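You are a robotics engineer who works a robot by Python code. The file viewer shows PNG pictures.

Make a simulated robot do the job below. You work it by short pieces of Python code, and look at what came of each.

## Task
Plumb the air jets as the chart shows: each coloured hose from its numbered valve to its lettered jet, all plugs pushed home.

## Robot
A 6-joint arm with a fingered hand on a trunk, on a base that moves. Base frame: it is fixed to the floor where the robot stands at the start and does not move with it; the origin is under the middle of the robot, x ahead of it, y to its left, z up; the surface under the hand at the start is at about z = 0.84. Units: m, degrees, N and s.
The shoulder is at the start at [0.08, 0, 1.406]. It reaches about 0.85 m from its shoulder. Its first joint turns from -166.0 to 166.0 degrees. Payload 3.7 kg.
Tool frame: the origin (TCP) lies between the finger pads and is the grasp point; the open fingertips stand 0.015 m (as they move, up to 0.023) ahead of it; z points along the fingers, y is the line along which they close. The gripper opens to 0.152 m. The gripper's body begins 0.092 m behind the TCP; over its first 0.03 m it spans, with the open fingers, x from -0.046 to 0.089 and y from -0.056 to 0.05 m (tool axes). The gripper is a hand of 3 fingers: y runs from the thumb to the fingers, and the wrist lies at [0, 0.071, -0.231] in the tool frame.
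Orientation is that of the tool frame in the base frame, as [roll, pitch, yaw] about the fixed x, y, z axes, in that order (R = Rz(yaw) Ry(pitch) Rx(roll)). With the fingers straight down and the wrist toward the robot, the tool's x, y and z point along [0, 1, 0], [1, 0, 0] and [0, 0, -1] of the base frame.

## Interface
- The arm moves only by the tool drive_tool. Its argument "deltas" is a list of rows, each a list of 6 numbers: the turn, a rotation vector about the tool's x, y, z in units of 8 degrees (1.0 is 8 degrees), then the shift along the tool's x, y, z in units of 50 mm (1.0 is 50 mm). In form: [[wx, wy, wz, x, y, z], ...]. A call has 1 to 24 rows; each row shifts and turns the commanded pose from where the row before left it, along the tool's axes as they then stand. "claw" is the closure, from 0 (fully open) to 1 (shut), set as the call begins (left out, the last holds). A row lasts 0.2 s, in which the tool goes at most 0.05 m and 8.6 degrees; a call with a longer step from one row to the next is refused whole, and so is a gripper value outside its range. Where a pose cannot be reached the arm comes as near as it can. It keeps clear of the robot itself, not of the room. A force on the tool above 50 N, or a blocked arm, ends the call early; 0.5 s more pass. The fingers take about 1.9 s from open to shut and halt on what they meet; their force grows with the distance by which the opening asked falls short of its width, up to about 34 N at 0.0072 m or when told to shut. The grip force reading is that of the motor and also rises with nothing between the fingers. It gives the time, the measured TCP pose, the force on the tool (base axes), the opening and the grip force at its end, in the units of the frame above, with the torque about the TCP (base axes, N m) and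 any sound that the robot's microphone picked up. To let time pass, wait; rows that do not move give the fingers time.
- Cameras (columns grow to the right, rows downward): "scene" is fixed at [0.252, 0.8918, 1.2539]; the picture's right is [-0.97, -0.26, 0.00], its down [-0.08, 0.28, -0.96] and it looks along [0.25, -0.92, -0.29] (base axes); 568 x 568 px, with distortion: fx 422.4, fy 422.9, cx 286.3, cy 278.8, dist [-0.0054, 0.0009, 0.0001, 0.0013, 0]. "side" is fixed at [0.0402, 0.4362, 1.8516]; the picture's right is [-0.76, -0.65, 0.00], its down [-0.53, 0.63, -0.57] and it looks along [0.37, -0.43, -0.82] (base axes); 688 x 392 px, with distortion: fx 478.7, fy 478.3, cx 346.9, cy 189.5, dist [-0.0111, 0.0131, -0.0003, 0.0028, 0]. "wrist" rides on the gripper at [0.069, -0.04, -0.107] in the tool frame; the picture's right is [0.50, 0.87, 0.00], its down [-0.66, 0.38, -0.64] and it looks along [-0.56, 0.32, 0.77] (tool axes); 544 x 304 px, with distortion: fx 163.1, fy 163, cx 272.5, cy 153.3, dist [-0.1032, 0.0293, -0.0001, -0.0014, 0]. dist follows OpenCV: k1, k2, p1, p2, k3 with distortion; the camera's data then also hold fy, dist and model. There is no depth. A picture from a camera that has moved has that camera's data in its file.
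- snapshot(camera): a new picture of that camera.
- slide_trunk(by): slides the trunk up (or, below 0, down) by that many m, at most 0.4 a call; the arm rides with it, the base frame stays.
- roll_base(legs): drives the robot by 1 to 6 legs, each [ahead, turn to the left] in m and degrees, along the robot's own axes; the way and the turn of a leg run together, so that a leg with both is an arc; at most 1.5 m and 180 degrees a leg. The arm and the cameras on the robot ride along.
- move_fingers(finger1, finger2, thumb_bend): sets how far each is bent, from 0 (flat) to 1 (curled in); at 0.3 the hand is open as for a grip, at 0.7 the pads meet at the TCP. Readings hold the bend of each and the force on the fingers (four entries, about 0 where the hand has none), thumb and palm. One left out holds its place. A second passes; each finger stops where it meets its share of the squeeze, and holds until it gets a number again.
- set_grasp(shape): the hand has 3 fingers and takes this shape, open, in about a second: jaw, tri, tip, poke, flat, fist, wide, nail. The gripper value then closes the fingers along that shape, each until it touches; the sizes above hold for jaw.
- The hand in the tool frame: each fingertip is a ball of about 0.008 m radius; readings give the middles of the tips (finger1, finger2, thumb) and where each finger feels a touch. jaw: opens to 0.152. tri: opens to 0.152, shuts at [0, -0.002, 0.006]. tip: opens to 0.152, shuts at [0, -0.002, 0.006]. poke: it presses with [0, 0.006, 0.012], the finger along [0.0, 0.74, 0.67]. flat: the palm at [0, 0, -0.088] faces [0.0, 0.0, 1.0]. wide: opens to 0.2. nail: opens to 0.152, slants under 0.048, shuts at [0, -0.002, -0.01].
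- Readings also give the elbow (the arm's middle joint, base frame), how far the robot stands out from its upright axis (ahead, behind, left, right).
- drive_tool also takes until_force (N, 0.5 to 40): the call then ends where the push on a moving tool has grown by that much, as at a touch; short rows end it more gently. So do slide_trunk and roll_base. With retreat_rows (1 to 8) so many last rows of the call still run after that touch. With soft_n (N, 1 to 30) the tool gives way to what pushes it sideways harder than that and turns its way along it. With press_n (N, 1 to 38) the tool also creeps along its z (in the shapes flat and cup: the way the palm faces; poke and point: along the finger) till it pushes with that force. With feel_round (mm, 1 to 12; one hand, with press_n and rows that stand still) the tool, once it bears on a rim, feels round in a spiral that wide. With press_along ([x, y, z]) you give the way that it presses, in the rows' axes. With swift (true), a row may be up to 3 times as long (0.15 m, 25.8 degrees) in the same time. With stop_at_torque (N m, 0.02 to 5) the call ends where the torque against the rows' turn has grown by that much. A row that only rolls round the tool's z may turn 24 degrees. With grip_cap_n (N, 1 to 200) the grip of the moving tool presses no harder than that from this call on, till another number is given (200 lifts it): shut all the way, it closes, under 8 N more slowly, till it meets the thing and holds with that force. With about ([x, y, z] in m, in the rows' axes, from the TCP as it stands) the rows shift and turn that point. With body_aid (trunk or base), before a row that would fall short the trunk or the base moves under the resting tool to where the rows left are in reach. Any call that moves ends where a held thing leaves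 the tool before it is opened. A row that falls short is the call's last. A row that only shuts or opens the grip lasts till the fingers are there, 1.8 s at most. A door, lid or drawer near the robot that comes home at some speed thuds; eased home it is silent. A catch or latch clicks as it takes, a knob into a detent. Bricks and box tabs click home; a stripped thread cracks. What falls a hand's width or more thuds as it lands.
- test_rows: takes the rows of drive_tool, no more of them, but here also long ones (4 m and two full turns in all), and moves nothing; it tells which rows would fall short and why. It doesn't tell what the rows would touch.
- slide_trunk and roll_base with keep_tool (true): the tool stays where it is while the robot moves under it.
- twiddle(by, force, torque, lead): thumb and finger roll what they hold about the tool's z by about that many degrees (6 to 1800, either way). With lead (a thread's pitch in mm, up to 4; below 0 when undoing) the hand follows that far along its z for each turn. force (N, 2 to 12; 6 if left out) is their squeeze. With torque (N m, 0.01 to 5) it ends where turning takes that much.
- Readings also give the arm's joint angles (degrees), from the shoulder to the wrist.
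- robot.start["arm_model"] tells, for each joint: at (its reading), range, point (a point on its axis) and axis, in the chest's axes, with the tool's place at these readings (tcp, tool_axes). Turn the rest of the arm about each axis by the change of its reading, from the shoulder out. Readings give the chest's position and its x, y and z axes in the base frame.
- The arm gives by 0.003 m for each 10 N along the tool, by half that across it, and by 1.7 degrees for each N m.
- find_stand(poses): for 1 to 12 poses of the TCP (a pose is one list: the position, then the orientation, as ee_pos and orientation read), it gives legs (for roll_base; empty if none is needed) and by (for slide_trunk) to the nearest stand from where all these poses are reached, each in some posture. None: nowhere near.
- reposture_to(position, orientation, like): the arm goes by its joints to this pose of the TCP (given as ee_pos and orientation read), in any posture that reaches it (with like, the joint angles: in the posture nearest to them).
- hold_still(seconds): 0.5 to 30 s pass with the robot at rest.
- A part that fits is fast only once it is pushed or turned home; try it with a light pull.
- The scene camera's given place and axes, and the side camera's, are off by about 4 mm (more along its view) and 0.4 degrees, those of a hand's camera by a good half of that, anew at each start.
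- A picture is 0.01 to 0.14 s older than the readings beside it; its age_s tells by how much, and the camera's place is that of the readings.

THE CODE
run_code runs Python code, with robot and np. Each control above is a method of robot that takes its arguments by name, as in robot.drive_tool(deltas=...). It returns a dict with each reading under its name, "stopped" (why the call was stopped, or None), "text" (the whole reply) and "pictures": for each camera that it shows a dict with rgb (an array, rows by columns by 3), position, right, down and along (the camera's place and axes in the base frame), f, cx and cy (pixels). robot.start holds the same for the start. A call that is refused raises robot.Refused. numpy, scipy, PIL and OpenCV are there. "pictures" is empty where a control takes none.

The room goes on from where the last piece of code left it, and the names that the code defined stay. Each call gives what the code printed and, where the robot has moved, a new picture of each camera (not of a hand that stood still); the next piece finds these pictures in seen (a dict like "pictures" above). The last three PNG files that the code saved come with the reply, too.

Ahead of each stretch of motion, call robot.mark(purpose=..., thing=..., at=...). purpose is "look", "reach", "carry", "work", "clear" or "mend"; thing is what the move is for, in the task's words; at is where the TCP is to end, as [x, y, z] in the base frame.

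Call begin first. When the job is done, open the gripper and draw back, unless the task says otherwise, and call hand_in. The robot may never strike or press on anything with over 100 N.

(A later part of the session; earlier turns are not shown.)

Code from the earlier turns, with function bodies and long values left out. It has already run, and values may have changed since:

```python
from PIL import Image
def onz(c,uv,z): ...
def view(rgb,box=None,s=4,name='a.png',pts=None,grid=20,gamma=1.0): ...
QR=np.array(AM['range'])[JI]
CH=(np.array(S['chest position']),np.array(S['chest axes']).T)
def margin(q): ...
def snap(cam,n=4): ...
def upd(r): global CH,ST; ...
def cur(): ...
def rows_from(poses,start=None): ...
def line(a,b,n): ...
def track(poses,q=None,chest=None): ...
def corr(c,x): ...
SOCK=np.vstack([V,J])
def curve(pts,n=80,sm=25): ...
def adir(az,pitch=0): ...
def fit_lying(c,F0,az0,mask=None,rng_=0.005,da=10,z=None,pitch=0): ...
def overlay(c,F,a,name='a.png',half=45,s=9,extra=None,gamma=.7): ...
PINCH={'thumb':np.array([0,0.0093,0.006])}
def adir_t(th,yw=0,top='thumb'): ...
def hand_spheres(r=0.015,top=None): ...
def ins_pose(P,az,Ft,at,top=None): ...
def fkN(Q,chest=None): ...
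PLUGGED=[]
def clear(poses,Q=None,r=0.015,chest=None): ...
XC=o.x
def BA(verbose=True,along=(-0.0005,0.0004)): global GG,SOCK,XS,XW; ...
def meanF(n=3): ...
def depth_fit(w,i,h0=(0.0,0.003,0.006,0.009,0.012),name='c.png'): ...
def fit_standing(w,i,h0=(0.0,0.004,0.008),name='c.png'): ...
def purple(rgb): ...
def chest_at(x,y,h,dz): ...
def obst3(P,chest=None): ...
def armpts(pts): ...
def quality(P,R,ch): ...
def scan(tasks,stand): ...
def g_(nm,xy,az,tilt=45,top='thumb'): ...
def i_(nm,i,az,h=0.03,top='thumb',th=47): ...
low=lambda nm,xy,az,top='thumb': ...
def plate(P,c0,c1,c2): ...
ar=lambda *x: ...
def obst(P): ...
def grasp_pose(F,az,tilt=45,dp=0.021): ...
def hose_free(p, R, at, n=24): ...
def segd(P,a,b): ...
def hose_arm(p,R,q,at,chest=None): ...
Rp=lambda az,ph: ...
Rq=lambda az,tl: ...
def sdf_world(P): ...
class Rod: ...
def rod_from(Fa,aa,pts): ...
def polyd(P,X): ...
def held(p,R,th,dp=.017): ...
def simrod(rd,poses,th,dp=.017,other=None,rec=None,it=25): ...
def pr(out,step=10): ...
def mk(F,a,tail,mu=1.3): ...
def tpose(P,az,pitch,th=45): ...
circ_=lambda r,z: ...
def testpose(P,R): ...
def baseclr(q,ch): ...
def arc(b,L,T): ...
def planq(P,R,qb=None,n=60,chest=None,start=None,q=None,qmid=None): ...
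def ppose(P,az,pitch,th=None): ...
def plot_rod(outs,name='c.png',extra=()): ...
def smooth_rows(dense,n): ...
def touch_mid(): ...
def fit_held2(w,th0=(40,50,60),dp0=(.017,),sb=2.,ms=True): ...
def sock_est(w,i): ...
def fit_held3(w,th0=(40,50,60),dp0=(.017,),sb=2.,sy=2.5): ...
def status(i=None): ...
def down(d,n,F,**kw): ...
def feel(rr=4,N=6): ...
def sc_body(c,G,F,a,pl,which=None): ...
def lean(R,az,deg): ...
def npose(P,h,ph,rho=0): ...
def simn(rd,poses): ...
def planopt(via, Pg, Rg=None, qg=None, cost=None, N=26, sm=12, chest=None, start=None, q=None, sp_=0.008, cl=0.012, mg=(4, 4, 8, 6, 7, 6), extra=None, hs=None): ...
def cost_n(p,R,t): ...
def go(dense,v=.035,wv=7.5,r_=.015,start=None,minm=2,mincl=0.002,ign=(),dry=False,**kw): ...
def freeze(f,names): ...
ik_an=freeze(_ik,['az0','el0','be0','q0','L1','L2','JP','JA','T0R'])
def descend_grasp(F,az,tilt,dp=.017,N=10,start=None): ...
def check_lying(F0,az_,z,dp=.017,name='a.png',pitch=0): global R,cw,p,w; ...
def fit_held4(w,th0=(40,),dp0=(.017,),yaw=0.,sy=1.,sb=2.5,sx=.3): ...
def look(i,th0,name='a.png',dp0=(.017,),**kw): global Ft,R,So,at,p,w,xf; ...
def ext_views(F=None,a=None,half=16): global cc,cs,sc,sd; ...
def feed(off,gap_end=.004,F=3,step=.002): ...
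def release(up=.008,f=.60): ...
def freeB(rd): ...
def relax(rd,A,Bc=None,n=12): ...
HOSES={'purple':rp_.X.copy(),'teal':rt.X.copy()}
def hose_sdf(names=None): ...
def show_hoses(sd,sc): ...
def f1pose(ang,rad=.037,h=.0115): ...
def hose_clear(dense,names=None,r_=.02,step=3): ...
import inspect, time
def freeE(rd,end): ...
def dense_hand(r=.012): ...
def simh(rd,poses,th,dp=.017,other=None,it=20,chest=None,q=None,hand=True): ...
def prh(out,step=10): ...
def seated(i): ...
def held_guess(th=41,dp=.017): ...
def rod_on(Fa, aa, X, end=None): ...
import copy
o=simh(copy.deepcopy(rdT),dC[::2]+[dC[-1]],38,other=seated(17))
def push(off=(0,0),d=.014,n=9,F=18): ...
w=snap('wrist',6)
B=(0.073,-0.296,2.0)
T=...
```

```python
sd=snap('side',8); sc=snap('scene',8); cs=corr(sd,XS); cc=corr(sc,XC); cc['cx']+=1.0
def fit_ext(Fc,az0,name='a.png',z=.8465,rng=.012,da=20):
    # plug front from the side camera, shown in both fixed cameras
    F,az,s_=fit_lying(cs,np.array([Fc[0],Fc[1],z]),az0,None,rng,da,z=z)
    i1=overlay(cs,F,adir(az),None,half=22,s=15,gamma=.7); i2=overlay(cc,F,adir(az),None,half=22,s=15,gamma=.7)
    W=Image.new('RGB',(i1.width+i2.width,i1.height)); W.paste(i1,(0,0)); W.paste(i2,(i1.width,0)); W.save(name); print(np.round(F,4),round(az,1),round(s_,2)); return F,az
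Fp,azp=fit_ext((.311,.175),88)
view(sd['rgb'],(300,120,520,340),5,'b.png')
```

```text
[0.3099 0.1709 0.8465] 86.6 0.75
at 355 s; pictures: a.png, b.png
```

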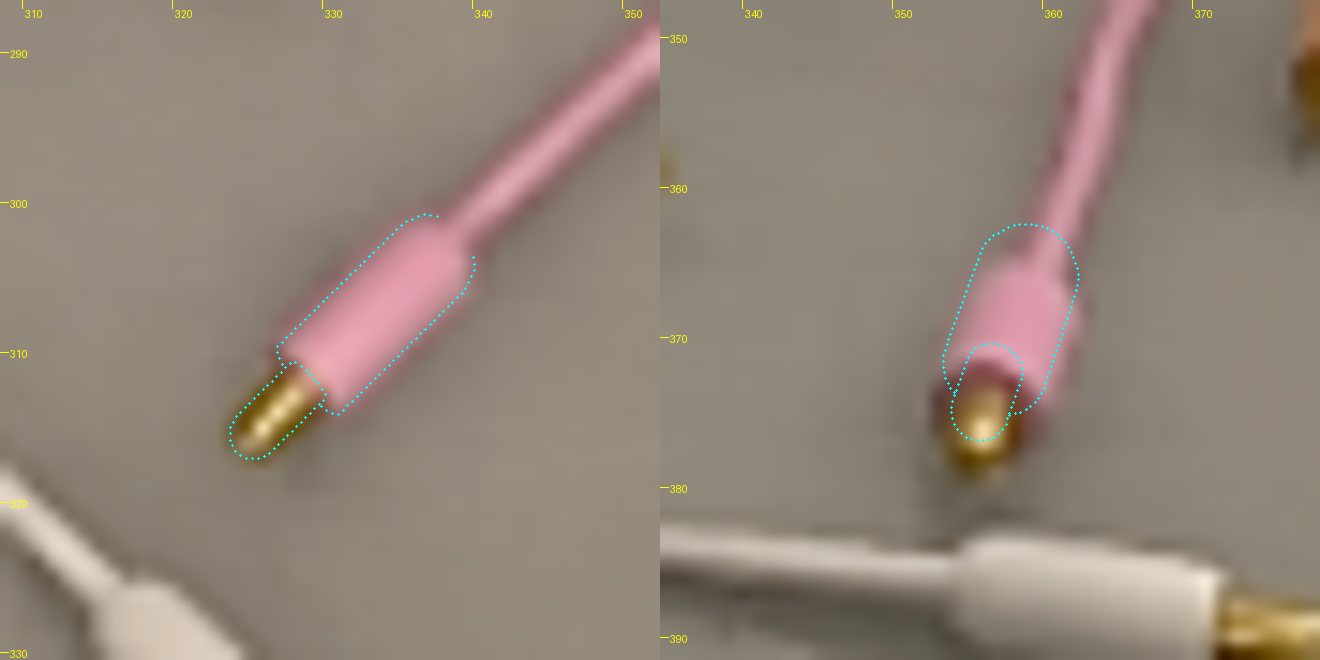

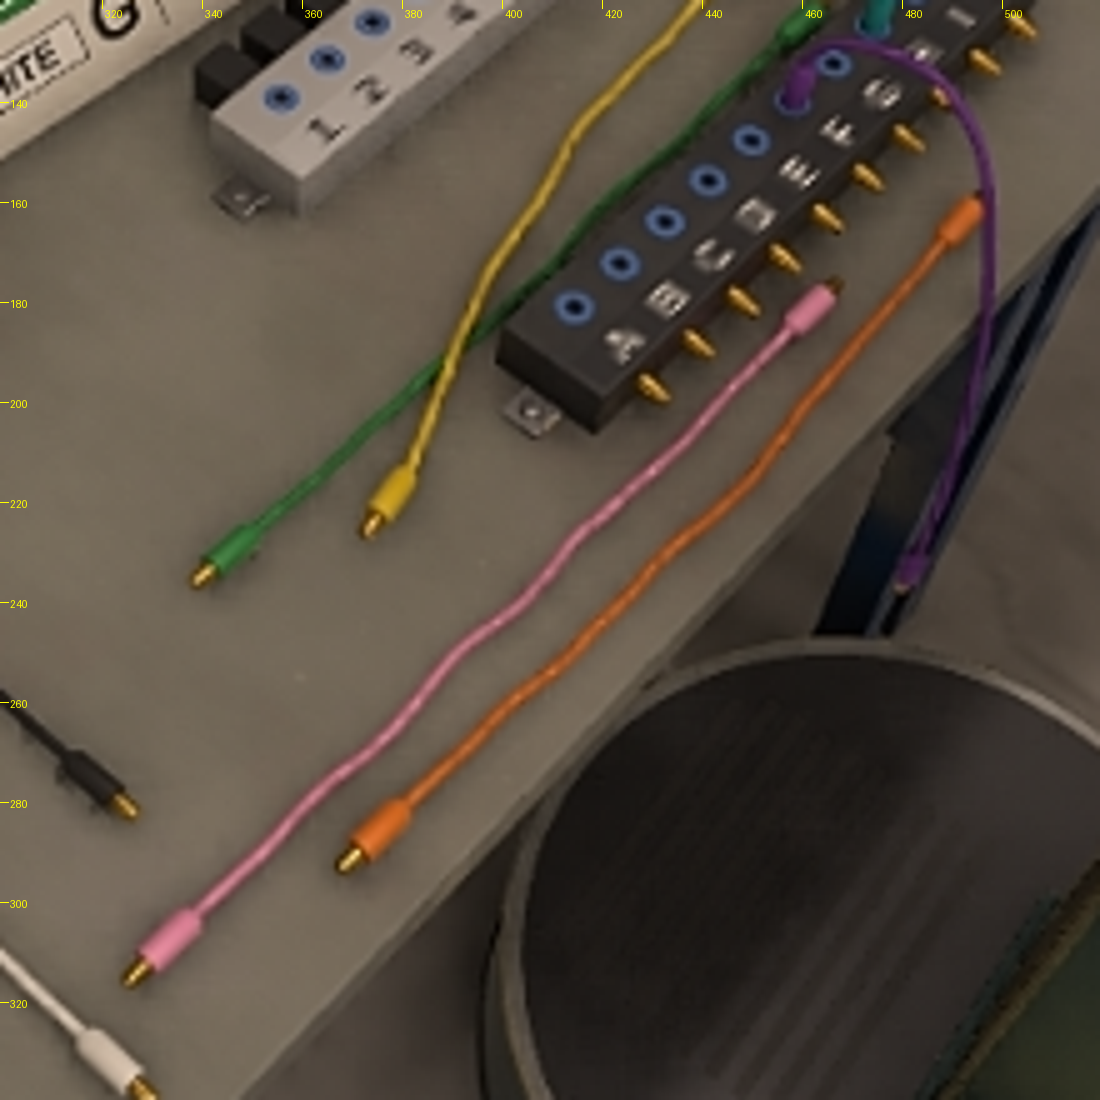

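```python
def axcost(W,th=39):
    # W rows: x,y,z,heading,pitch,sigma(deg): wanted direction of the pin along the way
    W=np.array(W,float); s=np.r_[0,np.cumsum(np.linalg.norm(np.diff(W[:,:3],axis=0),axis=1))]; s/=s[-1]; at_=adir_t(th)
    def c(p,R,t):
        h,pi,sg=[np.interp(t,s,W[:,k]) for k in (3,4,5)]; h,pi=np.radians(h),np.radians(pi)
        ad=np.c_[np.cos(h)*np.cos(pi),np.sin(h)*np.cos(pi),np.sin(pi)]
        return np.degrees(R@at_-ad)/sg[:,None]
    return c
def poly_from(uv,z=.843,c=None): return np.array([onz(c or cs,u,z) for u in uv])
pk=np.array([(195,925),(265,850),(310,795),(375,745),(455,655),(520,605),(575,540),(690,440),(790,330),(838,285)])/5+[300,120]-.5
XP=poly_from(pk); print(np.round(XP,3))
Pg0,Rg0=grasp_pose(Fp,azp,50,.017); m,q0_,_=quality(Pg0,Rg0,CH); print(m,np.round(q0_))
def info(dense,Q,step=12):
    for (P,R_),q in list(zip(dense,track(dense,q=Q[0])))[::step]:
        a=R_@adir_t(39); print(np.round(P,3),'head %4d pitch %3d'%(np.degrees(np.arctan2(a[1],a[0]))%360,np.degrees(np.arcsin(a[2]))),'xz %.2f'%R_[2,0],np.round(q))
Ft_,at_=held_guess(39); Ft_=np.array([0,.0065,.0047])+at_*.017+adir_t(129)*-.002
Pj,Rj=ins_pose(SOCK[19]+[0,0,.0145+.014],200,Ft_,at_)
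W=[[*Pg0,87,0,3],[*(Pg0+[0,-.005,.04]),87,5,5],[.305,.06,1.08,90,35,8],[.30,-.05,1.29,105,50,10],[.37,-.06,1.365,150,55,15],[.48,-.06,1.35,210,55,15],[.475,-.12,1.29,235,48,10],[.44,-.26,1.19,245,30,10],[.39,-.43,1.07,245,5,10],[.35,-.53,.99,230,-50,15],[*Pj,200,-90,10]]
t0=time.time(); dP,QP=planopt([np.array(x[:3]) for x in W[1:-1]],Pj,Rj,qg=np.array([70,0,97,0,-97,-89.]),cost=axcost(W),N=44,sm=10,start=(Pg0,Rg0),q=q0_); print(time.time()-t0)
info(dP,QP); print(clear(dP,track(dP,q=q0_),.012),min(margin(x) for x in QP))
```

```text
[[ 0.306  0.144  0.843]
 [ 0.305  0.098  0.843]
 [ 0.307  0.065  0.843]
 [ 0.3    0.027  0.843]
 [ 0.3   -0.033  0.843]
 [ 0.293 -0.074  0.843]
 [ 0.294 -0.12   0.843]
 [ 0.284 -0.203  0.843]
 [ 0.283 -0.291  0.843]
 [ 0.28  -0.331  0.843]]
23.63314598659163 [-56.   8.  44. 139. -46.  31.]
6.391037464141846
[0.309 0.153 0.857] head   86 pitch  -1 xz 0.00 [-56.   8.  44. 139. -46.  31.]
[0.308 0.133 0.929] head   87 pitch  10 xz 0.24 [-56.  -3.  64. 140. -50.  20.]
[0.307 0.1   0.997] head   88 pitch  21 xz 0.44 [-55. -11.  76. 144. -57.   7.]
[0.305 0.067 1.065] head   90 pitch  31 xz 0.58 [-54. -17.  84. 148. -64.  -8.]
[0.304 0.033 1.132] head   93 pitch  38 xz 0.68 [-53. -21.  93. 148. -68. -21.]
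[ 0.302 -0.002  1.198] head   98 pitch  43 xz 0.72 [-50. -24. 101. 146. -71. -33.]
[ 0.301 -0.037  1.265] head  106 pitch  49 xz 0.63 [-45. -24. 107. 144. -77. -42.]
[ 0.332 -0.054  1.324] head  126 pitch  56 xz 0.39 [-38. -12. 103. 145. -88. -47.]
[ 0.39  -0.06   1.361] head  154 pitch  59 xz 0.07 [ -36.    6.   88.  152. -100.  -56.]
[ 0.461 -0.061  1.352] head  161 pitch  64 xz -0.08 [ -35.   20.   66.  157. -108.  -71.]
[ 0.475 -0.102  1.311] head  140 pitch  69 xz -0.08 [ -30.   19.   58.  158. -108.  -91.]
[ 0.463 -0.159  1.267] head  109 pitch  70 xz -0.08 [ -22.   16.   52.  158. -108. -117.]
[ 0.448 -0.221  1.223] head   70 pitch  67 xz -0.12 [  -8.   14.   44.  158. -108. -146.]
[ 0.431 -0.284  1.179] head   23 pitch  45 xz -0.19 [  16.   -5.   61.  155.  -85. -165.]
[ 0.411 -0.345  1.135] head  344 pitch   5 xz -0.65 [  59.  -35.  104.  119.  -48. -166.]
[ 0.393 -0.405  1.093] head  318 pitch -16 xz -0.93 [  62.  -46.  126.   64.  -18. -144.]
[ 0.375 -0.46   1.048] head  305 pitch -31 xz -0.85 [  61.  -39.  134.    4.  -36. -101.]
[ 0.356 -0.514  1.003] head  278 pitch -55 xz -0.51 [ 55. -20. 132. -17. -82. -87.]
[ 0.341 -0.54   0.938] head  254 pitch -82 xz -0.11 [  68.   -4.  109.   -6. -100.  -89.]
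{'table': (-0.001, 0, 1), 'jet': (0.033, 155, 15), 'plugs': (0.0081, 157, 15), 'column': (0.0007, 166, 16)} 5.551368258486406
at 355 s; pictures: none, as the robot has not moved
```

```python
src=inspect.getsource(planopt).replace('def planopt(','def planopt2(').replace('extra=None,hs=None):','extra=None,hs=None,Qi=None,ce=None):').replace("Q=np.array(Q); Q[0]=q;","Q=np.array(Q) if Qi is None else np.array(Qi,float); Q[0]=q;").replace("for t,c_ in zip(tt,C_):","for t,c_ in zip(tt,C_ if Qi is None else []):")
src=src.replace("r.append(np.maximum(0,cl*w[:,None]-d)/0.003)","r.append(np.maximum(0,cl*w[:,None]-d)/0.003)\n        if ce is not None: r.append(ce(Ph_,rr))")
exec(src)
def ikposN(C_,Q,chest=None,it=7):
    Q=Q.copy()
    for k in range(it):
        p=fkN(Q,chest)[0]; J=np.stack([(fkN(Q+np.eye(6)[j]*.1,chest)[0]-p)/.1 for j in range(3)],2)
        d=np.linalg.solve(J.transpose(0,2,1)@J+1e-8*np.eye(3),(J.transpose(0,2,1)@(C_-p)[:,:,None]))[:,:,0]
        Q[:,:3]+=d*np.minimum(1,25/np.abs(d).max(1,keepdims=True).clip(1e-9)); Q[:,2]=Q[:,2].clip(5,160)
    p,R,pts=fkN(Q,chest); return Q,p,R,pts,np.linalg.norm(p-C_,axis=1)
def hose_load(R,U,th=39,K=27.):
    # U: the way a hinged hose would leave the plug. gives pinch part, side part, and how far it bends towards the thumb side
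    Ut=np.einsum('...ji,...j->...i',R,U); a=adir_t(th); b=adir_t(th+90); c=-(Ut@a); ub=Ut@b; ux=Ut[...,0]; s=np.hypot(ub,ux)+1e-9; k=K*np.sqrt((1-c).clip(0)/2)
    return k*ub/s,k*ux/s
def load_res(R,U,th=39):
    kp,ks=hose_load(R,U,th); return np.stack([kp/14,np.maximum(0,np.abs(kp)-14)/2,np.maximum(0,kp-1-.25*np.abs(ks))/1.5,ks/40],-1)
def hinged(rd,C_,other=None,sub=3):
    rd=copy.deepcopy(rd); freeE(rd,0); U=[]; Xs=[]; a=(rd.X[0]-rd.X[2]); a/=np.linalg.norm(a)
    for i in range(len(C_)):
        for t in np.arange(1,sub+1)/sub:
            P=C_[max(0,i-1)]*(1-t)+C_[i]*t; P=P.copy(); P[2]=max(P[2],.8475) if P[2]>.83 else P[2]; rd.step((P+a*.029,a),other,it=20)
        u=rd.X[4]-rd.X[2]; U.append(u/np.linalg.norm(u)); Xs.append(rd.X.copy())
    return np.array(U),Xs
def plan_dp(via,Pg,Rg,start,q,U=None,N=40,sm=10,chest=None,th=39,hz=None,st=16,qg=None):
    C_=curve([start[0]]+list(via)+[np.array(Pg)],4*(N-1)+1,sm)[::4]
    g=[np.arange(-152,153,st*1.),np.arange(-108,50,st*.75),np.arange(-160,161,st*1.)]; sh=tuple(len(x) for x in g); G=np.stack(np.meshgrid(*g,indexing='ij'),-1).reshape(-1,3)
    qb=min(ik_an(np.array(Pg),Rg,chest),key=lambda x:np.abs(x-(q if qg is None else qg)).sum()); hp,hr=hand_spheres(.012); sel=[2,6,12,13,14,15]; hp,hr=hp[sel],hr[sel]; rr=np.r_[hr,.06,.05,.045]
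    Qn=np.c_[np.tile(q[:3],(len(G),1)),G]; Qs=[];Rs=[];back=[]; V=None
    for i in range(N):
        bad=None if i==0 else err>.004
        if i: Qn[bad,:3]=np.median(Qn[~bad,:3],0)
        Qn,p,R,pts,err=ikposN(C_[i],Qn,chest,9 if i==0 else 3)
        Ph=np.concatenate([np.einsum('nij,kj->nki',R,hp)+p[:,None],pts[:,2:4],(pts[:,3:4]+pts[:,4:5])/2],1); Pf=Ph.reshape(-1,3)
        d=np.min(list(obst3(Pf,chest).values()),0).reshape(len(G),-1)-rr
        c=(np.maximum(0,.015-d)**2).sum(1)/.006**2+1e3*(err>.004)+(np.maximum(0,np.maximum(QR[:3,0]+[4,4,20]-Qn[:,:3],Qn[:,:3]-QR[:3,1]+4))**2).sum(1)/4
        if hz is not None: c+=(np.maximum(0,.005-(hz(Pf).reshape(len(G),-1)-rr))**2).sum(1)/.02**2
        if U is not None: c+=(load_res(R,U[i],th)**2).sum(1)
        Qg=Qn.reshape(sh+(6,)).copy(); Rg_=R.reshape(sh+(9,)); c=c.reshape(sh)
        if i==0: V=c+(((Qn-q)**2).sum(1)/25).reshape(sh)
        else:
            best=np.full(sh,1e12); bi=np.zeros(sh,int); idx=np.arange(len(G)).reshape(sh)
            for o in np.ndindex(3,3,3):
                o=np.array(o)-1; A=tuple(slice(max(0,k),s+min(0,k)) for k,s in zip(o,sh)); Bq=tuple(slice(max(0,-k),s+min(0,-k)) for k,s in zip(o,sh))
                v=V[Bq]+((Rg_[A]-Rs[-1][Bq])**2).sum(-1)*1640/20**2+((Qg[A]-Qs[-1][Bq])**2).sum(-1)/30**2; m=v<best[A]; best[A][m]=v[m]; bi[A][m]=idx[Bq][m]
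            V=best+c; back.append(bi.ravel())
        Qs.append(Qg); Rs.append(Rg_)
    Vf=V.ravel()+((Qn-qb)**2).sum(1)/25; k=Vf.argmin(); path=[k]
    for b in back[::-1]: k=b[k]; path.append(k)
    Qi=np.array([Qs[i].reshape(-1,6)[k] for i,k in enumerate(path[::-1])]); Qi[0]=q; Qi[-1]=qb
    for k in range(2): Qi[1:-1]=(Qi[:-2]+Qi[2:]+2*Qi[1:-1])/4
    cost=None if U is None else (lambda p,R,t:load_res(R,U,th))
    ce=None if hz is None else (lambda Ph,rr:np.maximum(0,.005-(hz(Ph.reshape(-1,3)).reshape(len(Ph),-1)-rr))/.02)
    print('dp cost %.1f'%Vf.min())
    return planopt2(via,Pg,Rg,qg=qb,cost=cost,N=N,sm=sm,chest=chest,start=start,q=q,Qi=Qi,ce=ce)
def path_pts(P0,via,Pg,N=40,sm=10): return curve([P0]+list(via)+[np.array(Pg)],4*(N-1)+1,sm)[::4]
HOSES['teal']=o[-1][2]
Fa,aa=held(Pg0,Rg0,39); XPz=XP.copy(); XPz[:,2]=.844; XPz[-2:,2]=.847
rdP=rod_on(Fa,aa,np.vstack([XPz[1:],XPz[-1]+[0,-.004,0]])); relax(rdP,(Fa,aa),None,4); print(np.round(rdP.X[::4],3))
via=[Pg0+[0,-.005,.04],ar(.305,.06,1.08),ar(.30,-.05,1.29),ar(.37,-.06,1.365),ar(.49,-.06,1.36),ar(.48,-.12,1.29),ar(.44,-.26,1.19),ar(.39,-.43,1.07),ar(.35,-.53,.99)]
Pj,Rj=ins_pose(SOCK[19]+[0,0,.0145+.014],185,Ft_,at_)
C_=path_pts(Pg0,via,Pj,44); U,Xs=hinged(rdP,C_-[0,0,.01]); print(np.round(U[::4],2))
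t0=time.time(); dP,QP=plan_dp(via,Pj,Rj,(Pg0,Rg0),q0_,U,N=44,qg=np.array([70,0,97,0,-97,-70.])); print(time.time()-t0)
info(dP,QP); print(clear(dP,track(dP,q=q0_),.012),min(margin(x) for x in QP))
```

```text
[[ 0.311  0.186  0.846]
 [ 0.306  0.098  0.846]
 [ 0.301  0.011  0.843]
 [ 0.295 -0.076  0.843]
 [ 0.289 -0.163  0.843]
 [ 0.285 -0.251  0.845]
 [ 0.281 -0.339  0.848]]
[[-0.06 -1.   -0.06]
 [-0.04 -0.67 -0.74]
 [-0.03 -0.5  -0.87]
 [-0.03 -0.39 -0.92]
 [-0.04 -0.18 -0.98]
 [-0.01  0.   -1.  ]
 [-0.01 -0.27 -0.96]
 [-0.05 -0.26 -0.96]
 [-0.02 -0.12 -0.99]
 [ 0.07  0.23 -0.97]
 [ 0.22  0.75 -0.63]]
dp cost 96.9
15.033142328262329
[0.309 0.153 0.857] head   86 pitch  -1 xz 0.00 [-56.   8.  44. 139. -46.  31.]
[0.308 0.133 0.93 ] head   87 pitch  17 xz 0.41 [-59.   1.  49. 151. -64.  -2.]
[0.307 0.099 0.998] head   90 pitch  32 xz 0.67 [-62.  -1.  48. 157. -80. -33.]
[0.305 0.066 1.067] head   95 pitch  43 xz 0.72 [-64.   1.  44. 158. -93. -61.]
[0.304 0.031 1.135] head  103 pitch  54 xz 0.53 [ -64.    5.   42.  158. -103.  -87.]
[ 0.302 -0.004  1.203] head  118 pitch  65 xz 0.18 [ -62.    8.   48.  158. -107. -110.]
[ 0.301 -0.039  1.27 ] head  142 pitch  68 xz -0.15 [ -56.    9.   63.  157. -104. -126.]
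[ 0.337 -0.055  1.329] head  149 pitch  63 xz -0.37 [ -44.   16.   72.  154.  -98. -136.]
[ 0.397 -0.06   1.363] head  136 pitch  57 xz -0.49 [ -30.   24.   69.  148.  -94. -145.]
[ 0.471 -0.061  1.359] head  112 pitch  50 xz -0.59 [ -18.   31.   60.  140.  -90. -156.]
[ 0.483 -0.099  1.315] head   96 pitch  41 xz -0.71 [  -6.   25.   66.  132.  -88. -163.]
[ 0.47  -0.154  1.266] head   80 pitch  32 xz -0.82 [   9.   14.   79.  123.  -86. -166.]
[ 0.453 -0.215  1.222] head   62 pitch  23 xz -0.90 [  28.    3.   91.  113.  -86. -166.]
[ 0.436 -0.275  1.179] head   41 pitch  12 xz -0.96 [  49.   -6.  100.  102.  -87. -166.]
[ 0.418 -0.336  1.137] head   21 pitch   0 xz -0.97 [  69.  -13.  106.   90.  -87. -162.]
[ 0.4   -0.396  1.094] head    3 pitch -15 xz -0.88 [  85.  -17.  110.   74.  -86. -152.]
[ 0.38  -0.455  1.05 ] head  350 pitch -34 xz -0.66 [  91.  -17.  114.   54.  -85. -132.]
[ 0.357 -0.512  1.004] head  342 pitch -56 xz -0.36 [  89.  -13.  115.   30.  -89. -107.]
[ 0.341 -0.538  0.939] head  339 pitch -82 xz -0.06 [ 76.  -7. 109.   5. -98. -81.]
{'table': (-0.001, 0, 1), 'jet': (0.0344, 219, 0), 'plugs': (0.0354, 219, 1)} 5.891724963422718
at 355 s; pictures: none, as the robot has not moved
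```

```python
ps=dP[::2]+[dP[-1]]
rd=freeE(copy.deepcopy(rdP),1); oA=simh(rd,ps,39,q=q0_); prh(oA,5); plot_rod(oA[::5]+[oA[-1]],'a.png',extra=list(HOSES.values()))
rd=freeE(copy.deepcopy(rdP),0); oB=simh(rd,ps,39,q=q0_); prh(oB,10); plot_rod(oB[::5]+[oB[-1]],'b.png',extra=list(HOSES.values()))
```

```text
[0.309 0.153 0.857] kap   2.0 side   0.2 hand 0.002 (0, 26) mid [ 0.295 -0.076  0.843] tail [ 0.282 -0.317  0.847] az  -92 pitch   0
[0.308 0.138 0.918] kap   4.4 side  -2.1 hand 0.003 (0, 26) mid [ 0.295 -0.077  0.843] tail [ 0.282 -0.318  0.847] az  -92 pitch   0
[0.307 0.11  0.975] kap   4.0 side  -4.6 hand 0.003 (0, 26) mid [ 0.297 -0.078  0.848] tail [ 0.282 -0.318  0.847] az  -92 pitch   0
[0.306 0.083 1.033] kap   0.8 side  -4.8 hand 0.002 (0, 26) mid [ 0.302 -0.083  0.874] tail [ 0.282 -0.318  0.847] az  -91 pitch   0
[0.305 0.055 1.09 ] kap  -2.2 side  -2.6 hand 0.001 (1, 24) mid [ 0.311 -0.096  0.915] tail [ 0.282 -0.318  0.847] az  -92 pitch   1
[0.304 0.025 1.146] kap  -2.7 side  -0.2 hand -0.000 (1, 24) mid [ 0.312 -0.111  0.961] tail [ 0.282 -0.318  0.847] az  -92 pitch   0
[ 0.302 -0.004  1.203] kap  -2.5 side   2.9 hand 0.000 (1, 24) mid [ 0.313 -0.118  1.003] tail [ 0.285 -0.295  0.847] az  -97 pitch  -3
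[ 0.301 -0.034  1.259] kap  -1.6 side   5.3 hand -0.000 (8, 51) mid [ 0.315 -0.122  1.045] tail [ 0.288 -0.256  0.85 ] az  -93 pitch -17
[ 0.32  -0.053  1.31 ] kap   1.0 side   4.9 hand -0.001 (8, 50) mid [ 0.355 -0.128  1.093] tail [ 0.31  -0.189  0.863] az -139 pitch -59
[ 0.363 -0.059  1.355] kap   5.3 side   7.2 hand -0.002 (8, 49) mid [ 0.4   -0.155  1.14 ] tail [ 0.391 -0.18   0.9  ] az -176 pitch -72
[ 0.422 -0.06   1.363] kap   4.7 side   1.2 hand -0.001 (8, 49) mid [ 0.451 -0.192  1.174] tail [ 0.454 -0.226  0.934] az  119 pitch -89
[ 0.479 -0.064  1.356] kap   5.3 side  -1.1 hand -0.001 (9, 49) mid [ 0.478 -0.237  1.2  ] tail [ 0.475 -0.292  0.966] az   96 pitch -89
[ 0.483 -0.099  1.315] kap   1.0 side  -3.0 hand -0.001 (9, 51) mid [ 0.494 -0.287  1.182] tail [ 0.5   -0.351  0.952] az   91 pitch -89
[ 0.473 -0.144  1.273] kap  -2.8 side  -3.9 hand -0.001 (9, 52) mid [ 0.494 -0.346  1.173] tail [ 0.515 -0.427  0.951] az   84 pitch -89
[ 0.459 -0.195  1.237] kap  -2.7 side  -4.9 hand -0.001 (11, 43) mid [ 0.483 -0.398  1.175] tail [ 0.551 -0.49   0.972] az -166 pitch -89
[ 0.444 -0.245  1.201] kap  -8.4 side -14.1 hand -0.001 (4, 23) mid [ 0.476 -0.422  1.153] tail [ 0.513 -0.465  0.919] az    6 pitch -89
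[ 0.43  -0.295  1.165] kap  -0.0 side -26.4 hand -0.004 (2, 21) mid [ 0.45  -0.437  1.123] tail [ 0.48  -0.467  0.885] az   42 pitch -89
[ 0.415 -0.346  1.129] kap   2.3 side -19.4 hand -0.004 (3, 22) mid [ 0.396 -0.482  1.087] tail [ 0.439 -0.497  0.858] az   42 pitch -38
[ 0.4   -0.396  1.094] kap  -0.5 side -15.6 hand -0.002 (4, 23) mid [ 0.338 -0.524  1.068] tail [ 0.398 -0.527  0.849] az   37 pitch -13
[ 0.384 -0.446  1.057] kap  -2.5 side  -7.3 hand -0.001 (6, 36) mid [ 0.299 -0.559  1.047] tail [ 0.395 -0.529  0.847] az   44 pitch   0
[ 0.365 -0.493  1.019] kap  -1.6 side  -3.7 hand -0.001 (1, 24) mid [ 0.268 -0.589  1.023] tail [ 0.395 -0.529  0.847] az   44 pitch   0
[ 0.348 -0.531  0.975] kap  -2.1 side  -1.7 hand -0.001 (1, 24) mid [ 0.252 -0.609  1.005] tail [ 0.396 -0.528  0.847] az   52 pitch  -8
[ 0.337 -0.541  0.92 ] kap  -3.8 side  -0.2 hand -0.002 (1, 24) mid [ 0.249 -0.625  0.979] tail [ 0.399 -0.524  0.855] az   52 pitch -29
[ 0.337 -0.541  0.92 ] kap  -3.8 side  -0.2 hand -0.002 (1, 24) mid [ 0.249 -0.625  0.979] tail [ 0.399 -0.524  0.855] az   52 pitch -29
[0.309 0.153 0.857] kap   7.4 side   0.7 hand 0.004 (0, 26) mid [ 0.295 -0.076  0.843] tail [ 0.282 -0.317  0.847] az  -92 pitch   1
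[0.307 0.11  0.975] kap  17.4 side -25.4 hand 0.007 (0, 26) mid [ 0.296 -0.077  0.848] tail [ 0.282 -0.318  0.847] az  -92 pitch   1
[0.305 0.055 1.09 ] kap -11.4 side -19.1 hand -0.000 (0, 26) mid [ 0.303 -0.089  0.912] tail [ 0.281 -0.317  0.846] az  -95 pitch  -2
[ 0.302 -0.004  1.203] kap -20.0 side -22.5 hand -0.002 (0, 26) mid [ 0.314 -0.091  0.993] tail [ 0.285 -0.282  0.852] az  -97 pitch -22
[ 0.32  -0.053  1.31 ] kap   0.9 side  16.1 hand -0.001 (8, 50) mid [ 0.358 -0.123  1.091] tail [ 0.31  -0.192  0.864] az -132 pitch -63
[ 0.422 -0.06   1.363] kap  22.0 side   6.4 hand -0.001 (8, 49) mid [ 0.45  -0.194  1.173] tail [ 0.458 -0.226  0.933] az  -77 pitch -85
[ 0.483 -0.099  1.315] kap  12.4 side -17.3 hand -0.001 (9, 50) mid [ 0.48  -0.29   1.186] tail [ 0.481 -0.353  0.954] az  -89 pitch -81
[ 0.459 -0.195  1.237] kap -42.8 side -48.1 hand -0.003 (2, 21) mid [ 0.465 -0.407  1.185] tail [ 0.473 -0.511  0.972] az  -86 pitch -75
[ 0.43  -0.295  1.165] kap   3.6 side  37.7 hand -0.003 (0, 0) mid [ 0.515 -0.244  0.998] tail [ 0.526 -0.437  0.881] az  -93 pitch  -5
[ 0.4   -0.396  1.094] kap  36.1 side  83.1 hand -0.001 (0, 3) mid [ 0.414 -0.266  0.932] tail [ 0.532 -0.437  0.883] az  -77 pitch   3
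[ 0.365 -0.493  1.019] kap  25.6 side  86.7 hand -0.003 (0, 3) mid [ 0.376 -0.314  0.917] tail [ 0.537 -0.435  0.883] az  -67 pitch   4
[ 0.337 -0.541  0.92 ] kap -10.2 side  85.4 hand -0.004 (0, 3) mid [ 0.357 -0.344  0.888] tail [ 0.554 -0.425  0.884] az  -49 pitch   4
[ 0.337 -0.541  0.92 ] kap -10.2 side  85.4 hand -0.004 (0, 3) mid [ 0.357 -0.344  0.888] tail [ 0.554 -0.425  0.884] az  -49 pitch   4
at 355 s; pictures: a.png, b.png
```

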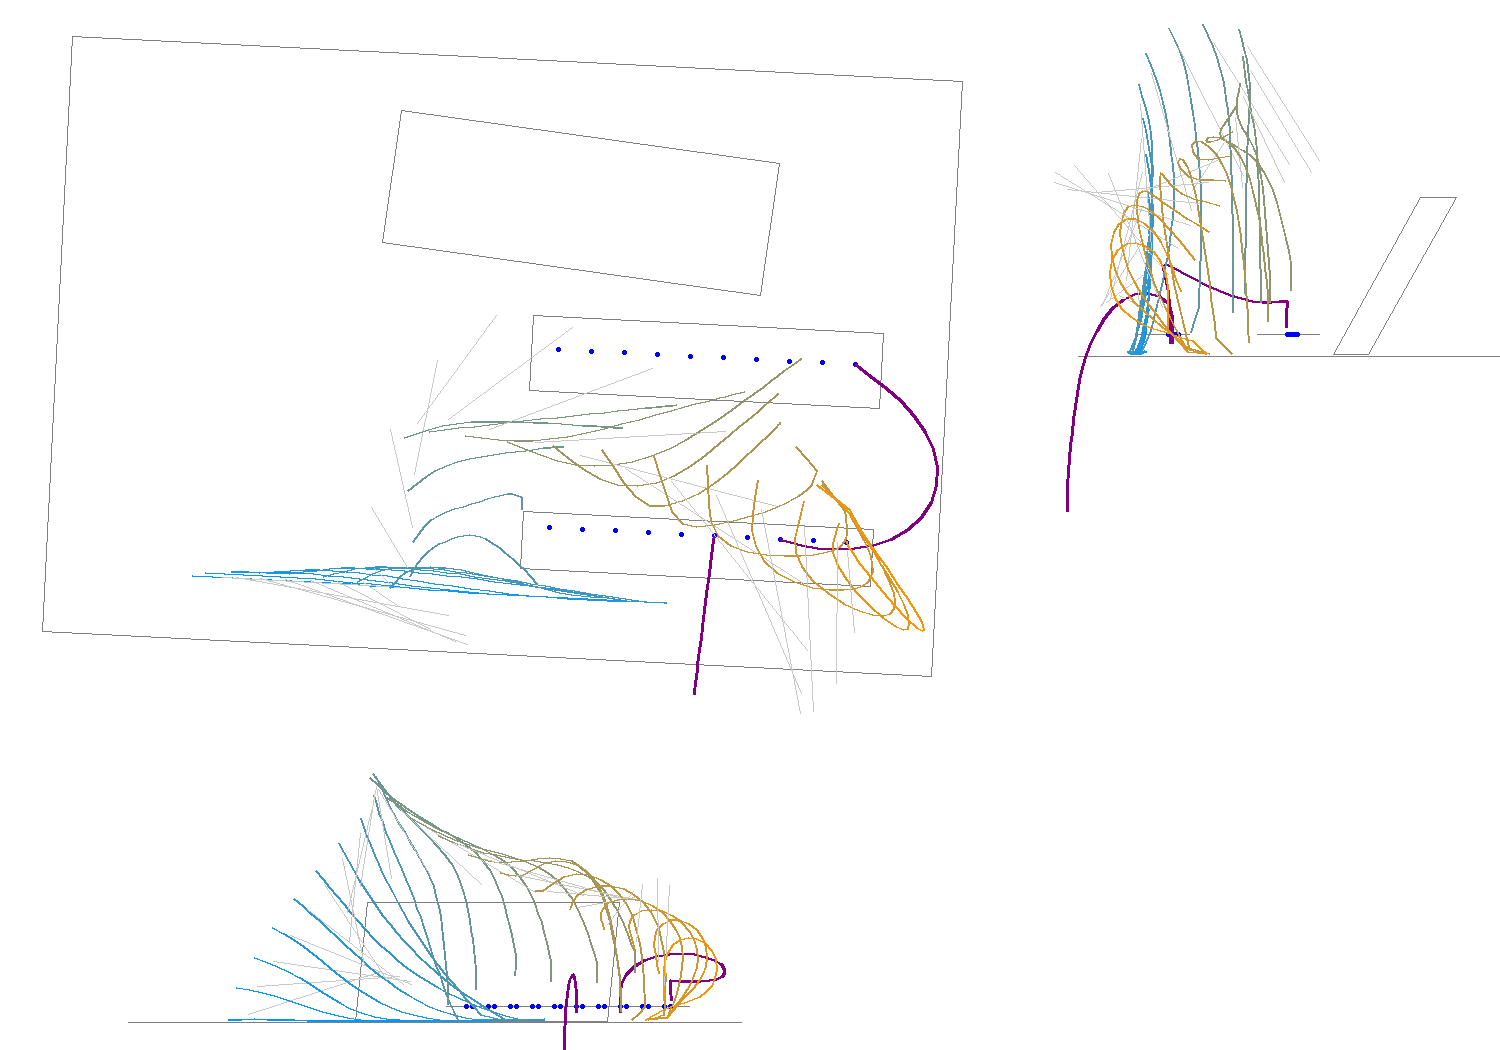

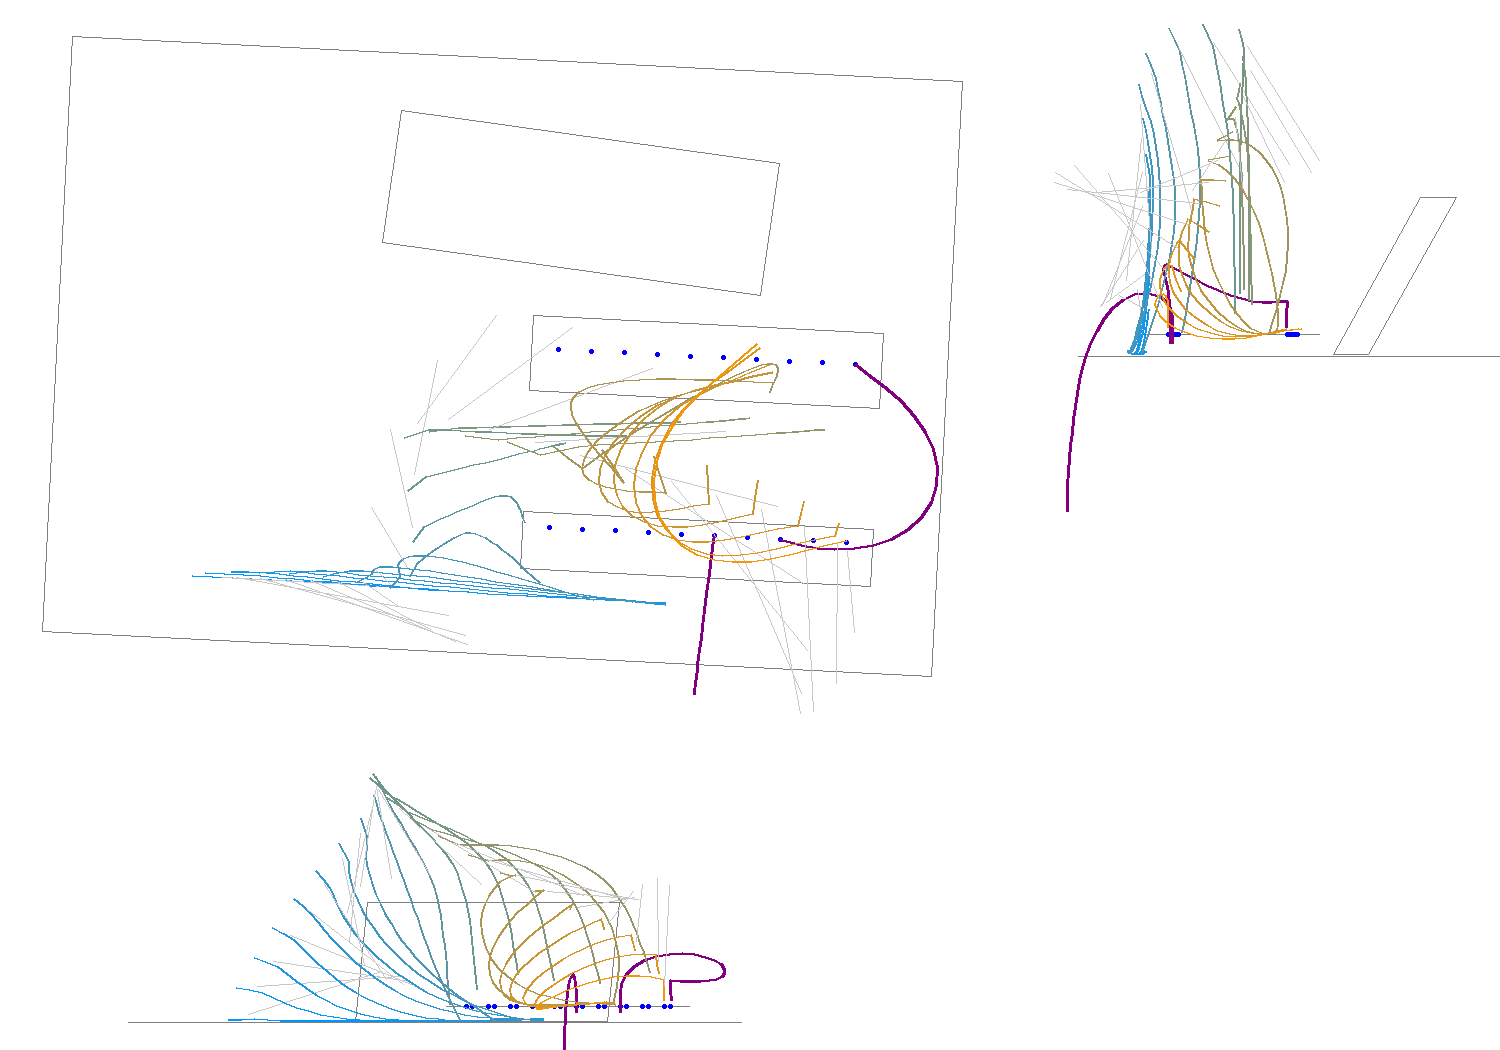

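```python
SN=np.r_[.03,.05,.075,.10,.13,.16,.19,.22,.25,.28,.32]
def hose_ref(X):
    Y=X[2:-2]; s=np.r_[0,np.cumsum(np.linalg.norm(np.diff(Y,axis=0),axis=1))]; return np.stack([np.interp(SN,s,Y[:,k]) for k in range(3)],1)-Y[0]
def own_res(p,R,U,H,Ph,rr,th=39,mg=.02):
    # clearance of hand and forearm from the carried hose, both as hinged and as clamped. p,R,Ph: (n,..); U,H broadcast over n
    a=R@adir_t(th); rear=p+R@PINCH['thumb']-a*.013; out=[]
    Hh=rear[:,None]+H; wgt=(.085*(1-np.exp(-SN/.085))*(1-.6*SN/.44))[None,:,None]; Hc=Hh+(-a-U)[:,None]*wgt
    for Y in (Hh,Hc):
        d=np.linalg.norm(Ph[:,:,None]-Y[:,None],axis=3).min(2)-rr; out.append(np.maximum(0,mg*(rr>.03)+.003-d)/.008)
    return np.concatenate(out,1)
s2=inspect.getsource(planopt).replace('def planopt(','def planopt2(').replace('extra=None,hs=None):','extra=None,hs=None,Qi=None,ce=None):').replace("Q=np.array(Q); Q[0]=q;","Q=np.array(Q) if Qi is None else np.array(Qi,float); Q[0]=q;").replace("for t,c_ in zip(tt,C_):","for t,c_ in zip(tt,C_ if Qi is None else []):").replace("r.append(np.maximum(0,cl*w[:,None]-d)/0.003)","r.append(np.maximum(0,cl*w[:,None]-d)/0.003)\n        if ce is not None: r.append(ce(p,R,Ph_,rr))")
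exec(s2)
SEL=[2,6,12,13,14,15]
def plan_dp(via,Pg,Rg,start,q,UX=None,N=40,sm=10,chest=None,th=39,hz=None,st=16,qg=None,wown=1.,wl=1.,r_=.012):
    C_=path_pts(start[0],via,Pg,N,sm); U=None
    if UX is not None: U=UX[0]; H=np.array([hose_ref(X) for X in UX[1]]); ww=wown*np.minimum(1,np.minimum(np.arange(N),np.arange(N)[::-1])/3+.2)
    g=[np.arange(-152,153,st*1.),np.arange(-108,50,st*.75),np.arange(-160,161,st*1.)]; sh=tuple(len(x) for x in g); G=np.stack(np.meshgrid(*g,indexing='ij'),-1).reshape(-1,3)
    qb=min(ik_an(np.array(Pg),Rg,chest),key=lambda x:np.abs(x-(q if qg is None else qg)).sum()); hp,hr=hand_spheres(r_); hp,hr=hp[SEL],hr[SEL]; rr=np.r_[hr,.06,.05,.045]
    Qn=np.c_[np.tile(q[:3],(len(G),1)),G]; Qs=[];Rs=[];back=[]; V=None
    for i in range(N):
        if i: bad=err>.004; Qn[bad,:3]=np.median(Qn[~bad,:3],0)
        Qn,p,R,pts,err=ikposN(C_[i],Qn,chest,9 if i==0 else 3)
        Ph=np.concatenate([np.einsum('nij,kj->nki',R,hp)+p[:,None],pts[:,2:4],(pts[:,3:4]+pts[:,4:5])/2],1); Pf=Ph.reshape(-1,3)
        d=np.min(list(obst3(Pf,chest).values()),0).reshape(len(G),-1)-rr
        c=(np.maximum(0,.015-d)**2).sum(1)/.006**2+1e3*(err>.004)+(np.maximum(0,np.maximum(QR[:3,0]+[4,4,20]-Qn[:,:3],Qn[:,:3]-QR[:3,1]+4))**2).sum(1)/4
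        if hz is not None: c+=(np.maximum(0,.005-(hz(Pf).reshape(len(G),-1)-rr))**2).sum(1)/.015**2
        if U is not None: c+=((wl*load_res(R,U[i],th))**2).sum(1)+((ww[i]*own_res(p,R,U[i],H[i],Ph,rr,th))**2).sum(1)
        Qg=Qn.reshape(sh+(6,)).copy(); Rg_=R.reshape(sh+(9,)); c=c.reshape(sh)
        if i==0: V=c+(((Qn-q)**2).sum(1)/25).reshape(sh)
        else:
            best=np.full(sh,1e12); bi=np.zeros(sh,int); idx=np.arange(len(G)).reshape(sh)
            for o in np.ndindex(3,3,3):
                o=np.array(o)-1; A=tuple(slice(max(0,k),s+min(0,k)) for k,s in zip(o,sh)); Bq=tuple(slice(max(0,-k),s+min(0,-k)) for k,s in zip(o,sh))
                v=V[Bq]+((Rg_[A]-Rs[-1][Bq])**2).sum(-1)*1640/20**2+((Qg[A]-Qs[-1][Bq])**2).sum(-1)/30**2; m=v<best[A]; best[A][m]=v[m]; bi[A][m]=idx[Bq][m]
            V=best+c; back.append(bi.ravel())
        Qs.append(Qg); Rs.append(Rg_)
    Vf=V.ravel()+((Qn-qb)**2).sum(1)/25; k=Vf.argmin(); path=[k]
    for b in back[::-1]: k=b[k]; path.append(k)
    Qi=np.array([Qs[i].reshape(-1,6)[k] for i,k in enumerate(path[::-1])]); Qi[0]=q; Qi[-1]=qb
    for k in range(2): Qi[1:-1]=(Qi[:-2]+Qi[2:]+2*Qi[1:-1])/4
    S2=SEL+[16,17,18]
    def ce(p,R,Ph,rr):
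        r=[np.zeros((len(p),1))]
        if hz is not None: r.append(np.maximum(0,.005-(hz(Ph.reshape(-1,3)).reshape(len(Ph),-1)-rr))/.015)
        if U is not None: r+=[wl*load_res(R,U,th),ww[:,None]*own_res(p,R,U,H,Ph[:,S2],rr[S2],th)]
        return np.concatenate(r,1)
    print('dp cost %.1f'%Vf.min())
    return planopt2(via,Pg,Rg,qg=qb,N=N,sm=sm,chest=chest,start=start,q=q,Qi=Qi,ce=ce,hs=hand_spheres(r_))
def trial(rd0,dense,q,th=39,chest=None,step=6,ex=None):
    ps=dense[::2]+[dense[-1]]; ex=list(HOSES.values()) if ex is None else ex
    oA=simh(freeE(copy.deepcopy(rd0),1),ps,th,q=q,chest=chest); print('stiff end held'); prh(oA,step); plot_rod(oA[::step]+[oA[-1]],'a.png',extra=ex)
    oB=simh(freeE(copy.deepcopy(rd0),0),ps,th,q=q,chest=chest); print('swivel end held'); prh(oB,2*step); plot_rod(oB[::step]+[oB[-1]],'b.png',extra=ex)
    return oA,oB
via=[Pg0+[0,-.005,.04],ar(.305,.09,1.08),ar(.31,.04,1.28),ar(.38,.04,1.35),ar(.47,.03,1.35),ar(.47,-.03,1.28),ar(.45,-.18,1.17),ar(.39,-.40,1.05),ar(.35,-.53,.99)]
N_=48; C_=path_pts(Pg0,via,Pj,N_); UX=hinged(rdP,C_+[0,0,-.01])
t0=time.time(); dP,QP=plan_dp(via,Pj,Rj,(Pg0,Rg0),q0_,UX,N=N_,qg=np.array([70,0,97,0,-97,-70.])); print(time.time()-t0)
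info(dP,QP); print(clear(dP,track(dP,q=q0_),.012),min(margin(x) for x in QP))
oA,oB=trial(rdP,dP,q0_)
```

```text
dp cost 153.1
19.96355628967285
[0.309 0.153 0.857] head   86 pitch  -1 xz 0.00 [-56.   8.  44. 139. -46.  31.]
[0.308 0.139 0.925] head   87 pitch   7 xz 0.35 [-59.  -3.  65. 142. -45.  13.]
[0.307 0.118 0.991] head   87 pitch  12 xz 0.64 [-63. -11.  81. 144. -41.  -7.]
[0.305 0.097 1.058] head   87 pitch  15 xz 0.84 [-67. -17.  93. 147. -36. -28.]
[0.306 0.079 1.125] head   87 pitch  19 xz 0.93 [-70. -20. 100. 151. -33. -51.]
[0.309 0.062 1.192] head   86 pitch  27 xz 0.86 [-70. -18. 100. 157. -39. -80.]
[0.312 0.045 1.259] head   93 pitch  46 xz 0.34 [ -61.   -3.   81.  156.  -64. -117.]
[0.344 0.041 1.314] head  137 pitch  34 xz -0.72 [ -36.   30.   58.  124.  -98. -147.]
[0.399 0.038 1.349] head  137 pitch  19 xz -0.94 [ -27.   44.   57.  112. -102. -159.]
[0.462 0.027 1.346] head  121 pitch  13 xz -0.97 [ -18.   45.   60.  106.  -96. -164.]
[ 0.47  -0.014  1.299] head  106 pitch  12 xz -0.98 [ -10.   33.   76.  103.  -90. -164.]
[ 0.465 -0.066  1.254] head   90 pitch  10 xz -0.98 [   1.   19.   91.  100.  -84. -164.]
[ 0.458 -0.122  1.213] head   72 pitch   8 xz -0.99 [  14.    5.  102.   96.  -81. -165.]
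[ 0.45  -0.178  1.173] head   53 pitch   4 xz -0.99 [  28.   -6.  107.   93.  -78. -166.]
[ 0.435 -0.237  1.139] head   34 pitch   0 xz -0.99 [  46.  -16.  110.   89.  -78. -166.]
[ 0.418 -0.296  1.107] head   16 pitch  -5 xz -0.94 [  66.  -22.  110.   84.  -80. -162.]
[ 0.402 -0.355  1.074] head    2 pitch -16 xz -0.82 [  83.  -24.  110.   74.  -82. -151.]
[ 0.385 -0.415  1.043] head  353 pitch -30 xz -0.62 [  92.  -23.  111.   59.  -83. -134.]
[ 0.367 -0.476  1.015] head  347 pitch -47 xz -0.39 [  92.  -18.  114.   40.  -86. -112.]
[ 0.349 -0.529  0.98 ] head  343 pitch -67 xz -0.18 [ 84. -11. 114.  19. -94. -92.]
{'table': (-0.001, 0, 1), 'jet': (0.0344, 239, 0), 'plugs': (0.0354, 239, 1), 'column': (0.0433, 173, 16)} 5.565506486442445
stiff end held
[0.309 0.153 0.857] kap   2.0 side   0.2 hand 0.002 (0, 26) mid [ 0.295 -0.076  0.843] tail [ 0.282 -0.317  0.847] az  -92 pitch   0
[0.308 0.139 0.925] kap   5.5 side  -2.4 hand 0.003 (0, 26) mid [ 0.296 -0.077  0.846] tail [ 0.282 -0.318  0.847] az  -92 pitch   0
[0.307 0.118 0.991] kap   5.5 side  -5.4 hand 0.003 (0, 26) mid [ 0.298 -0.081  0.872] tail [ 0.282 -0.318  0.847] az  -92 pitch   0
[0.305 0.097 1.058] kap   3.7 side  -7.3 hand 0.003 (0, 26) mid [ 0.302 -0.092  0.924] tail [ 0.282 -0.318  0.847] az  -92 pitch   0
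[0.306 0.079 1.125] kap   1.1 side  -9.0 hand 0.002 (0, 26) mid [ 0.304 -0.094  0.973] tail [ 0.283 -0.295  0.847] az  -95 pitch   0
[0.309 0.062 1.192] kap  -2.8 side  -9.0 hand 0.001 (0, 26) mid [ 0.307 -0.085  1.017] tail [ 0.288 -0.248  0.847] az  -94 pitch  -5
[0.312 0.045 1.259] kap  -7.2 side  -7.3 hand -0.002 (1, 24) mid [ 0.323 -0.056  1.055] tail [ 0.304 -0.157  0.847] az -103 pitch  -7
[0.344 0.041 1.314] kap  -5.8 side  11.8 hand 0.001 (0, 26) mid [ 0.389 -0.026  1.107] tail [ 0.38  -0.049  0.867] az -122 pitch -67
[0.399 0.038 1.349] kap  -1.3 side  16.3 hand 0.002 (0, 26) mid [ 0.458 -0.032  1.151] tail [ 0.463 -0.037  0.908] az  156 pitch -89
[0.462 0.027 1.346] kap   0.6 side  17.4 hand 0.003 (0, 26) mid [ 0.503 -0.061  1.152] tail [ 0.507 -0.068  0.909] az  123 pitch -89
[ 0.47  -0.014  1.299] kap   1.0 side  17.0 hand 0.003 (0, 26) mid [ 0.49  -0.113  1.107] tail [ 0.495 -0.114  0.865] az   76 pitch -77
[ 0.465 -0.066  1.254] kap   0.4 side  15.8 hand 0.002 (0, 26) mid [ 0.462 -0.167  1.066] tail [ 0.487 -0.129  0.847] az   64 pitch   0
[ 0.458 -0.122  1.213] kap  -0.0 side  12.4 hand 0.002 (0, 26) mid [ 0.42  -0.23   1.037] tail [ 0.487 -0.129  0.847] az   64 pitch   0
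[ 0.45  -0.178  1.173] kap  -0.9 side  13.1 hand 0.002 (0, 26) mid [ 0.381 -0.258  0.999] tail [ 0.487 -0.129  0.847] az   64 pitch   0
[ 0.435 -0.237  1.139] kap  -2.1 side  15.2 hand 0.002 (0, 26) mid [ 0.351 -0.268  0.967] tail [ 0.487 -0.129  0.847] az   64 pitch   0
[ 0.418 -0.296  1.107] kap  -2.9 side  17.3 hand 0.002 (0, 26) mid [ 0.331 -0.268  0.945] tail [ 0.487 -0.129  0.847] az   63 pitch   0
[ 0.402 -0.355  1.074] kap  -3.6 side  19.4 hand 0.002 (0, 26) mid [ 0.323 -0.268  0.938] tail [ 0.487 -0.13   0.847] az   62 pitch   0
[ 0.385 -0.415  1.043] kap  -2.6 side  22.0 hand 0.002 (0, 26) mid [ 0.33  -0.276  0.947] tail [ 0.486 -0.13   0.847] az   61 pitch   0
[ 0.367 -0.476  1.015] kap  -0.9 side  23.5 hand 0.003 (0, 26) mid [ 0.335 -0.306  0.962] tail [ 0.47  -0.146  0.847] az   42 pitch   0
[ 0.349 -0.529  0.98 ] kap   2.1 side  23.2 hand 0.003 (0, 26) mid [ 0.352 -0.347  0.967] tail [ 0.451 -0.166  0.847] az   51 pitch   0
[ 0.337 -0.541  0.92 ] kap   5.5 side  16.4 hand 0.004 (0, 26) mid [ 0.39  -0.367  0.958] tail [ 0.451 -0.166  0.847] az   51 pitch   0
[ 0.337 -0.541  0.92 ] kap   5.5 side  16.4 hand 0.004 (0, 26) mid [ 0.39  -0.367  0.958] tail [ 0.451 -0.166  0.847] az   51 pitch   0
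swivel end held
[0.309 0.153 0.857] kap   7.4 side   0.7 hand 0.004 (0, 26) mid [ 0.295 -0.076  0.843] tail [ 0.282 -0.317  0.847] az  -92 pitch   1
[0.307 0.118 0.991] kap  29.3 side -29.0 hand 0.010 (0, 26) mid [ 0.298 -0.077  0.865] tail [ 0.281 -0.317  0.847] az  -93 pitch   2
[0.306 0.079 1.125] kap   7.0 side -56.8 hand 0.006 (0, 17) mid [ 0.304 -0.065  0.945] tail [ 0.284 -0.282  0.847] az  -95 pitch  -9
[0.312 0.045 1.259] kap -36.1 side -36.1 hand -0.001 (0, 26) mid [ 0.323 -0.037  1.048] tail [ 0.296 -0.182  0.858] az -101 pitch -41
[0.399 0.038 1.349] kap  25.1 side  85.1 hand -0.002 (0, 3) mid [0.374 0.007 1.128] tail [0.372 0.005 0.885] az -141 pitch -89
[ 0.47  -0.014  1.299] kap  36.4 side  81.2 hand 0.001 (0, 3) mid [ 0.395 -0.045  1.087] tail [0.418 0.009 0.861] az   46 pitch -56
[ 0.458 -0.122  1.213] kap   5.7 side  80.9 hand -0.001 (0, 3) mid [ 0.431 -0.165  0.996] tail [ 0.427 -0.003  0.847] az   91 pitch  -9
[ 0.435 -0.237  1.139] kap  28.8 side  85.5 hand -0.002 (0, 2) mid [ 0.391 -0.202  0.928] tail [ 0.429 -0.003  0.847] az   76 pitch   3
[ 0.402 -0.355  1.074] kap  29.2 side  82.4 hand -0.002 (0, 2) mid [ 0.396 -0.224  0.902] tail [ 0.428 -0.002  0.847] az   78 pitch   3
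[ 0.367 -0.476  1.015] kap  25.0 side  85.9 hand -0.003 (0, 2) mid [ 0.388 -0.283  0.913] tail [ 0.419 -0.054  0.846] az   82 pitch  -5
[ 0.337 -0.541  0.92 ] kap  32.4 side  76.7 hand -0.001 (0, 2) mid [ 0.387 -0.339  0.852] tail [ 0.412 -0.098  0.847] az   84 pitch   1
[ 0.337 -0.541  0.92 ] kap  32.4 side  76.7 hand -0.001 (0, 2) mid [ 0.387 -0.339  0.852] tail [ 0.412 -0.098  0.847] az   84 pitch   1
at 355 s; pictures: a.png, b.png
```

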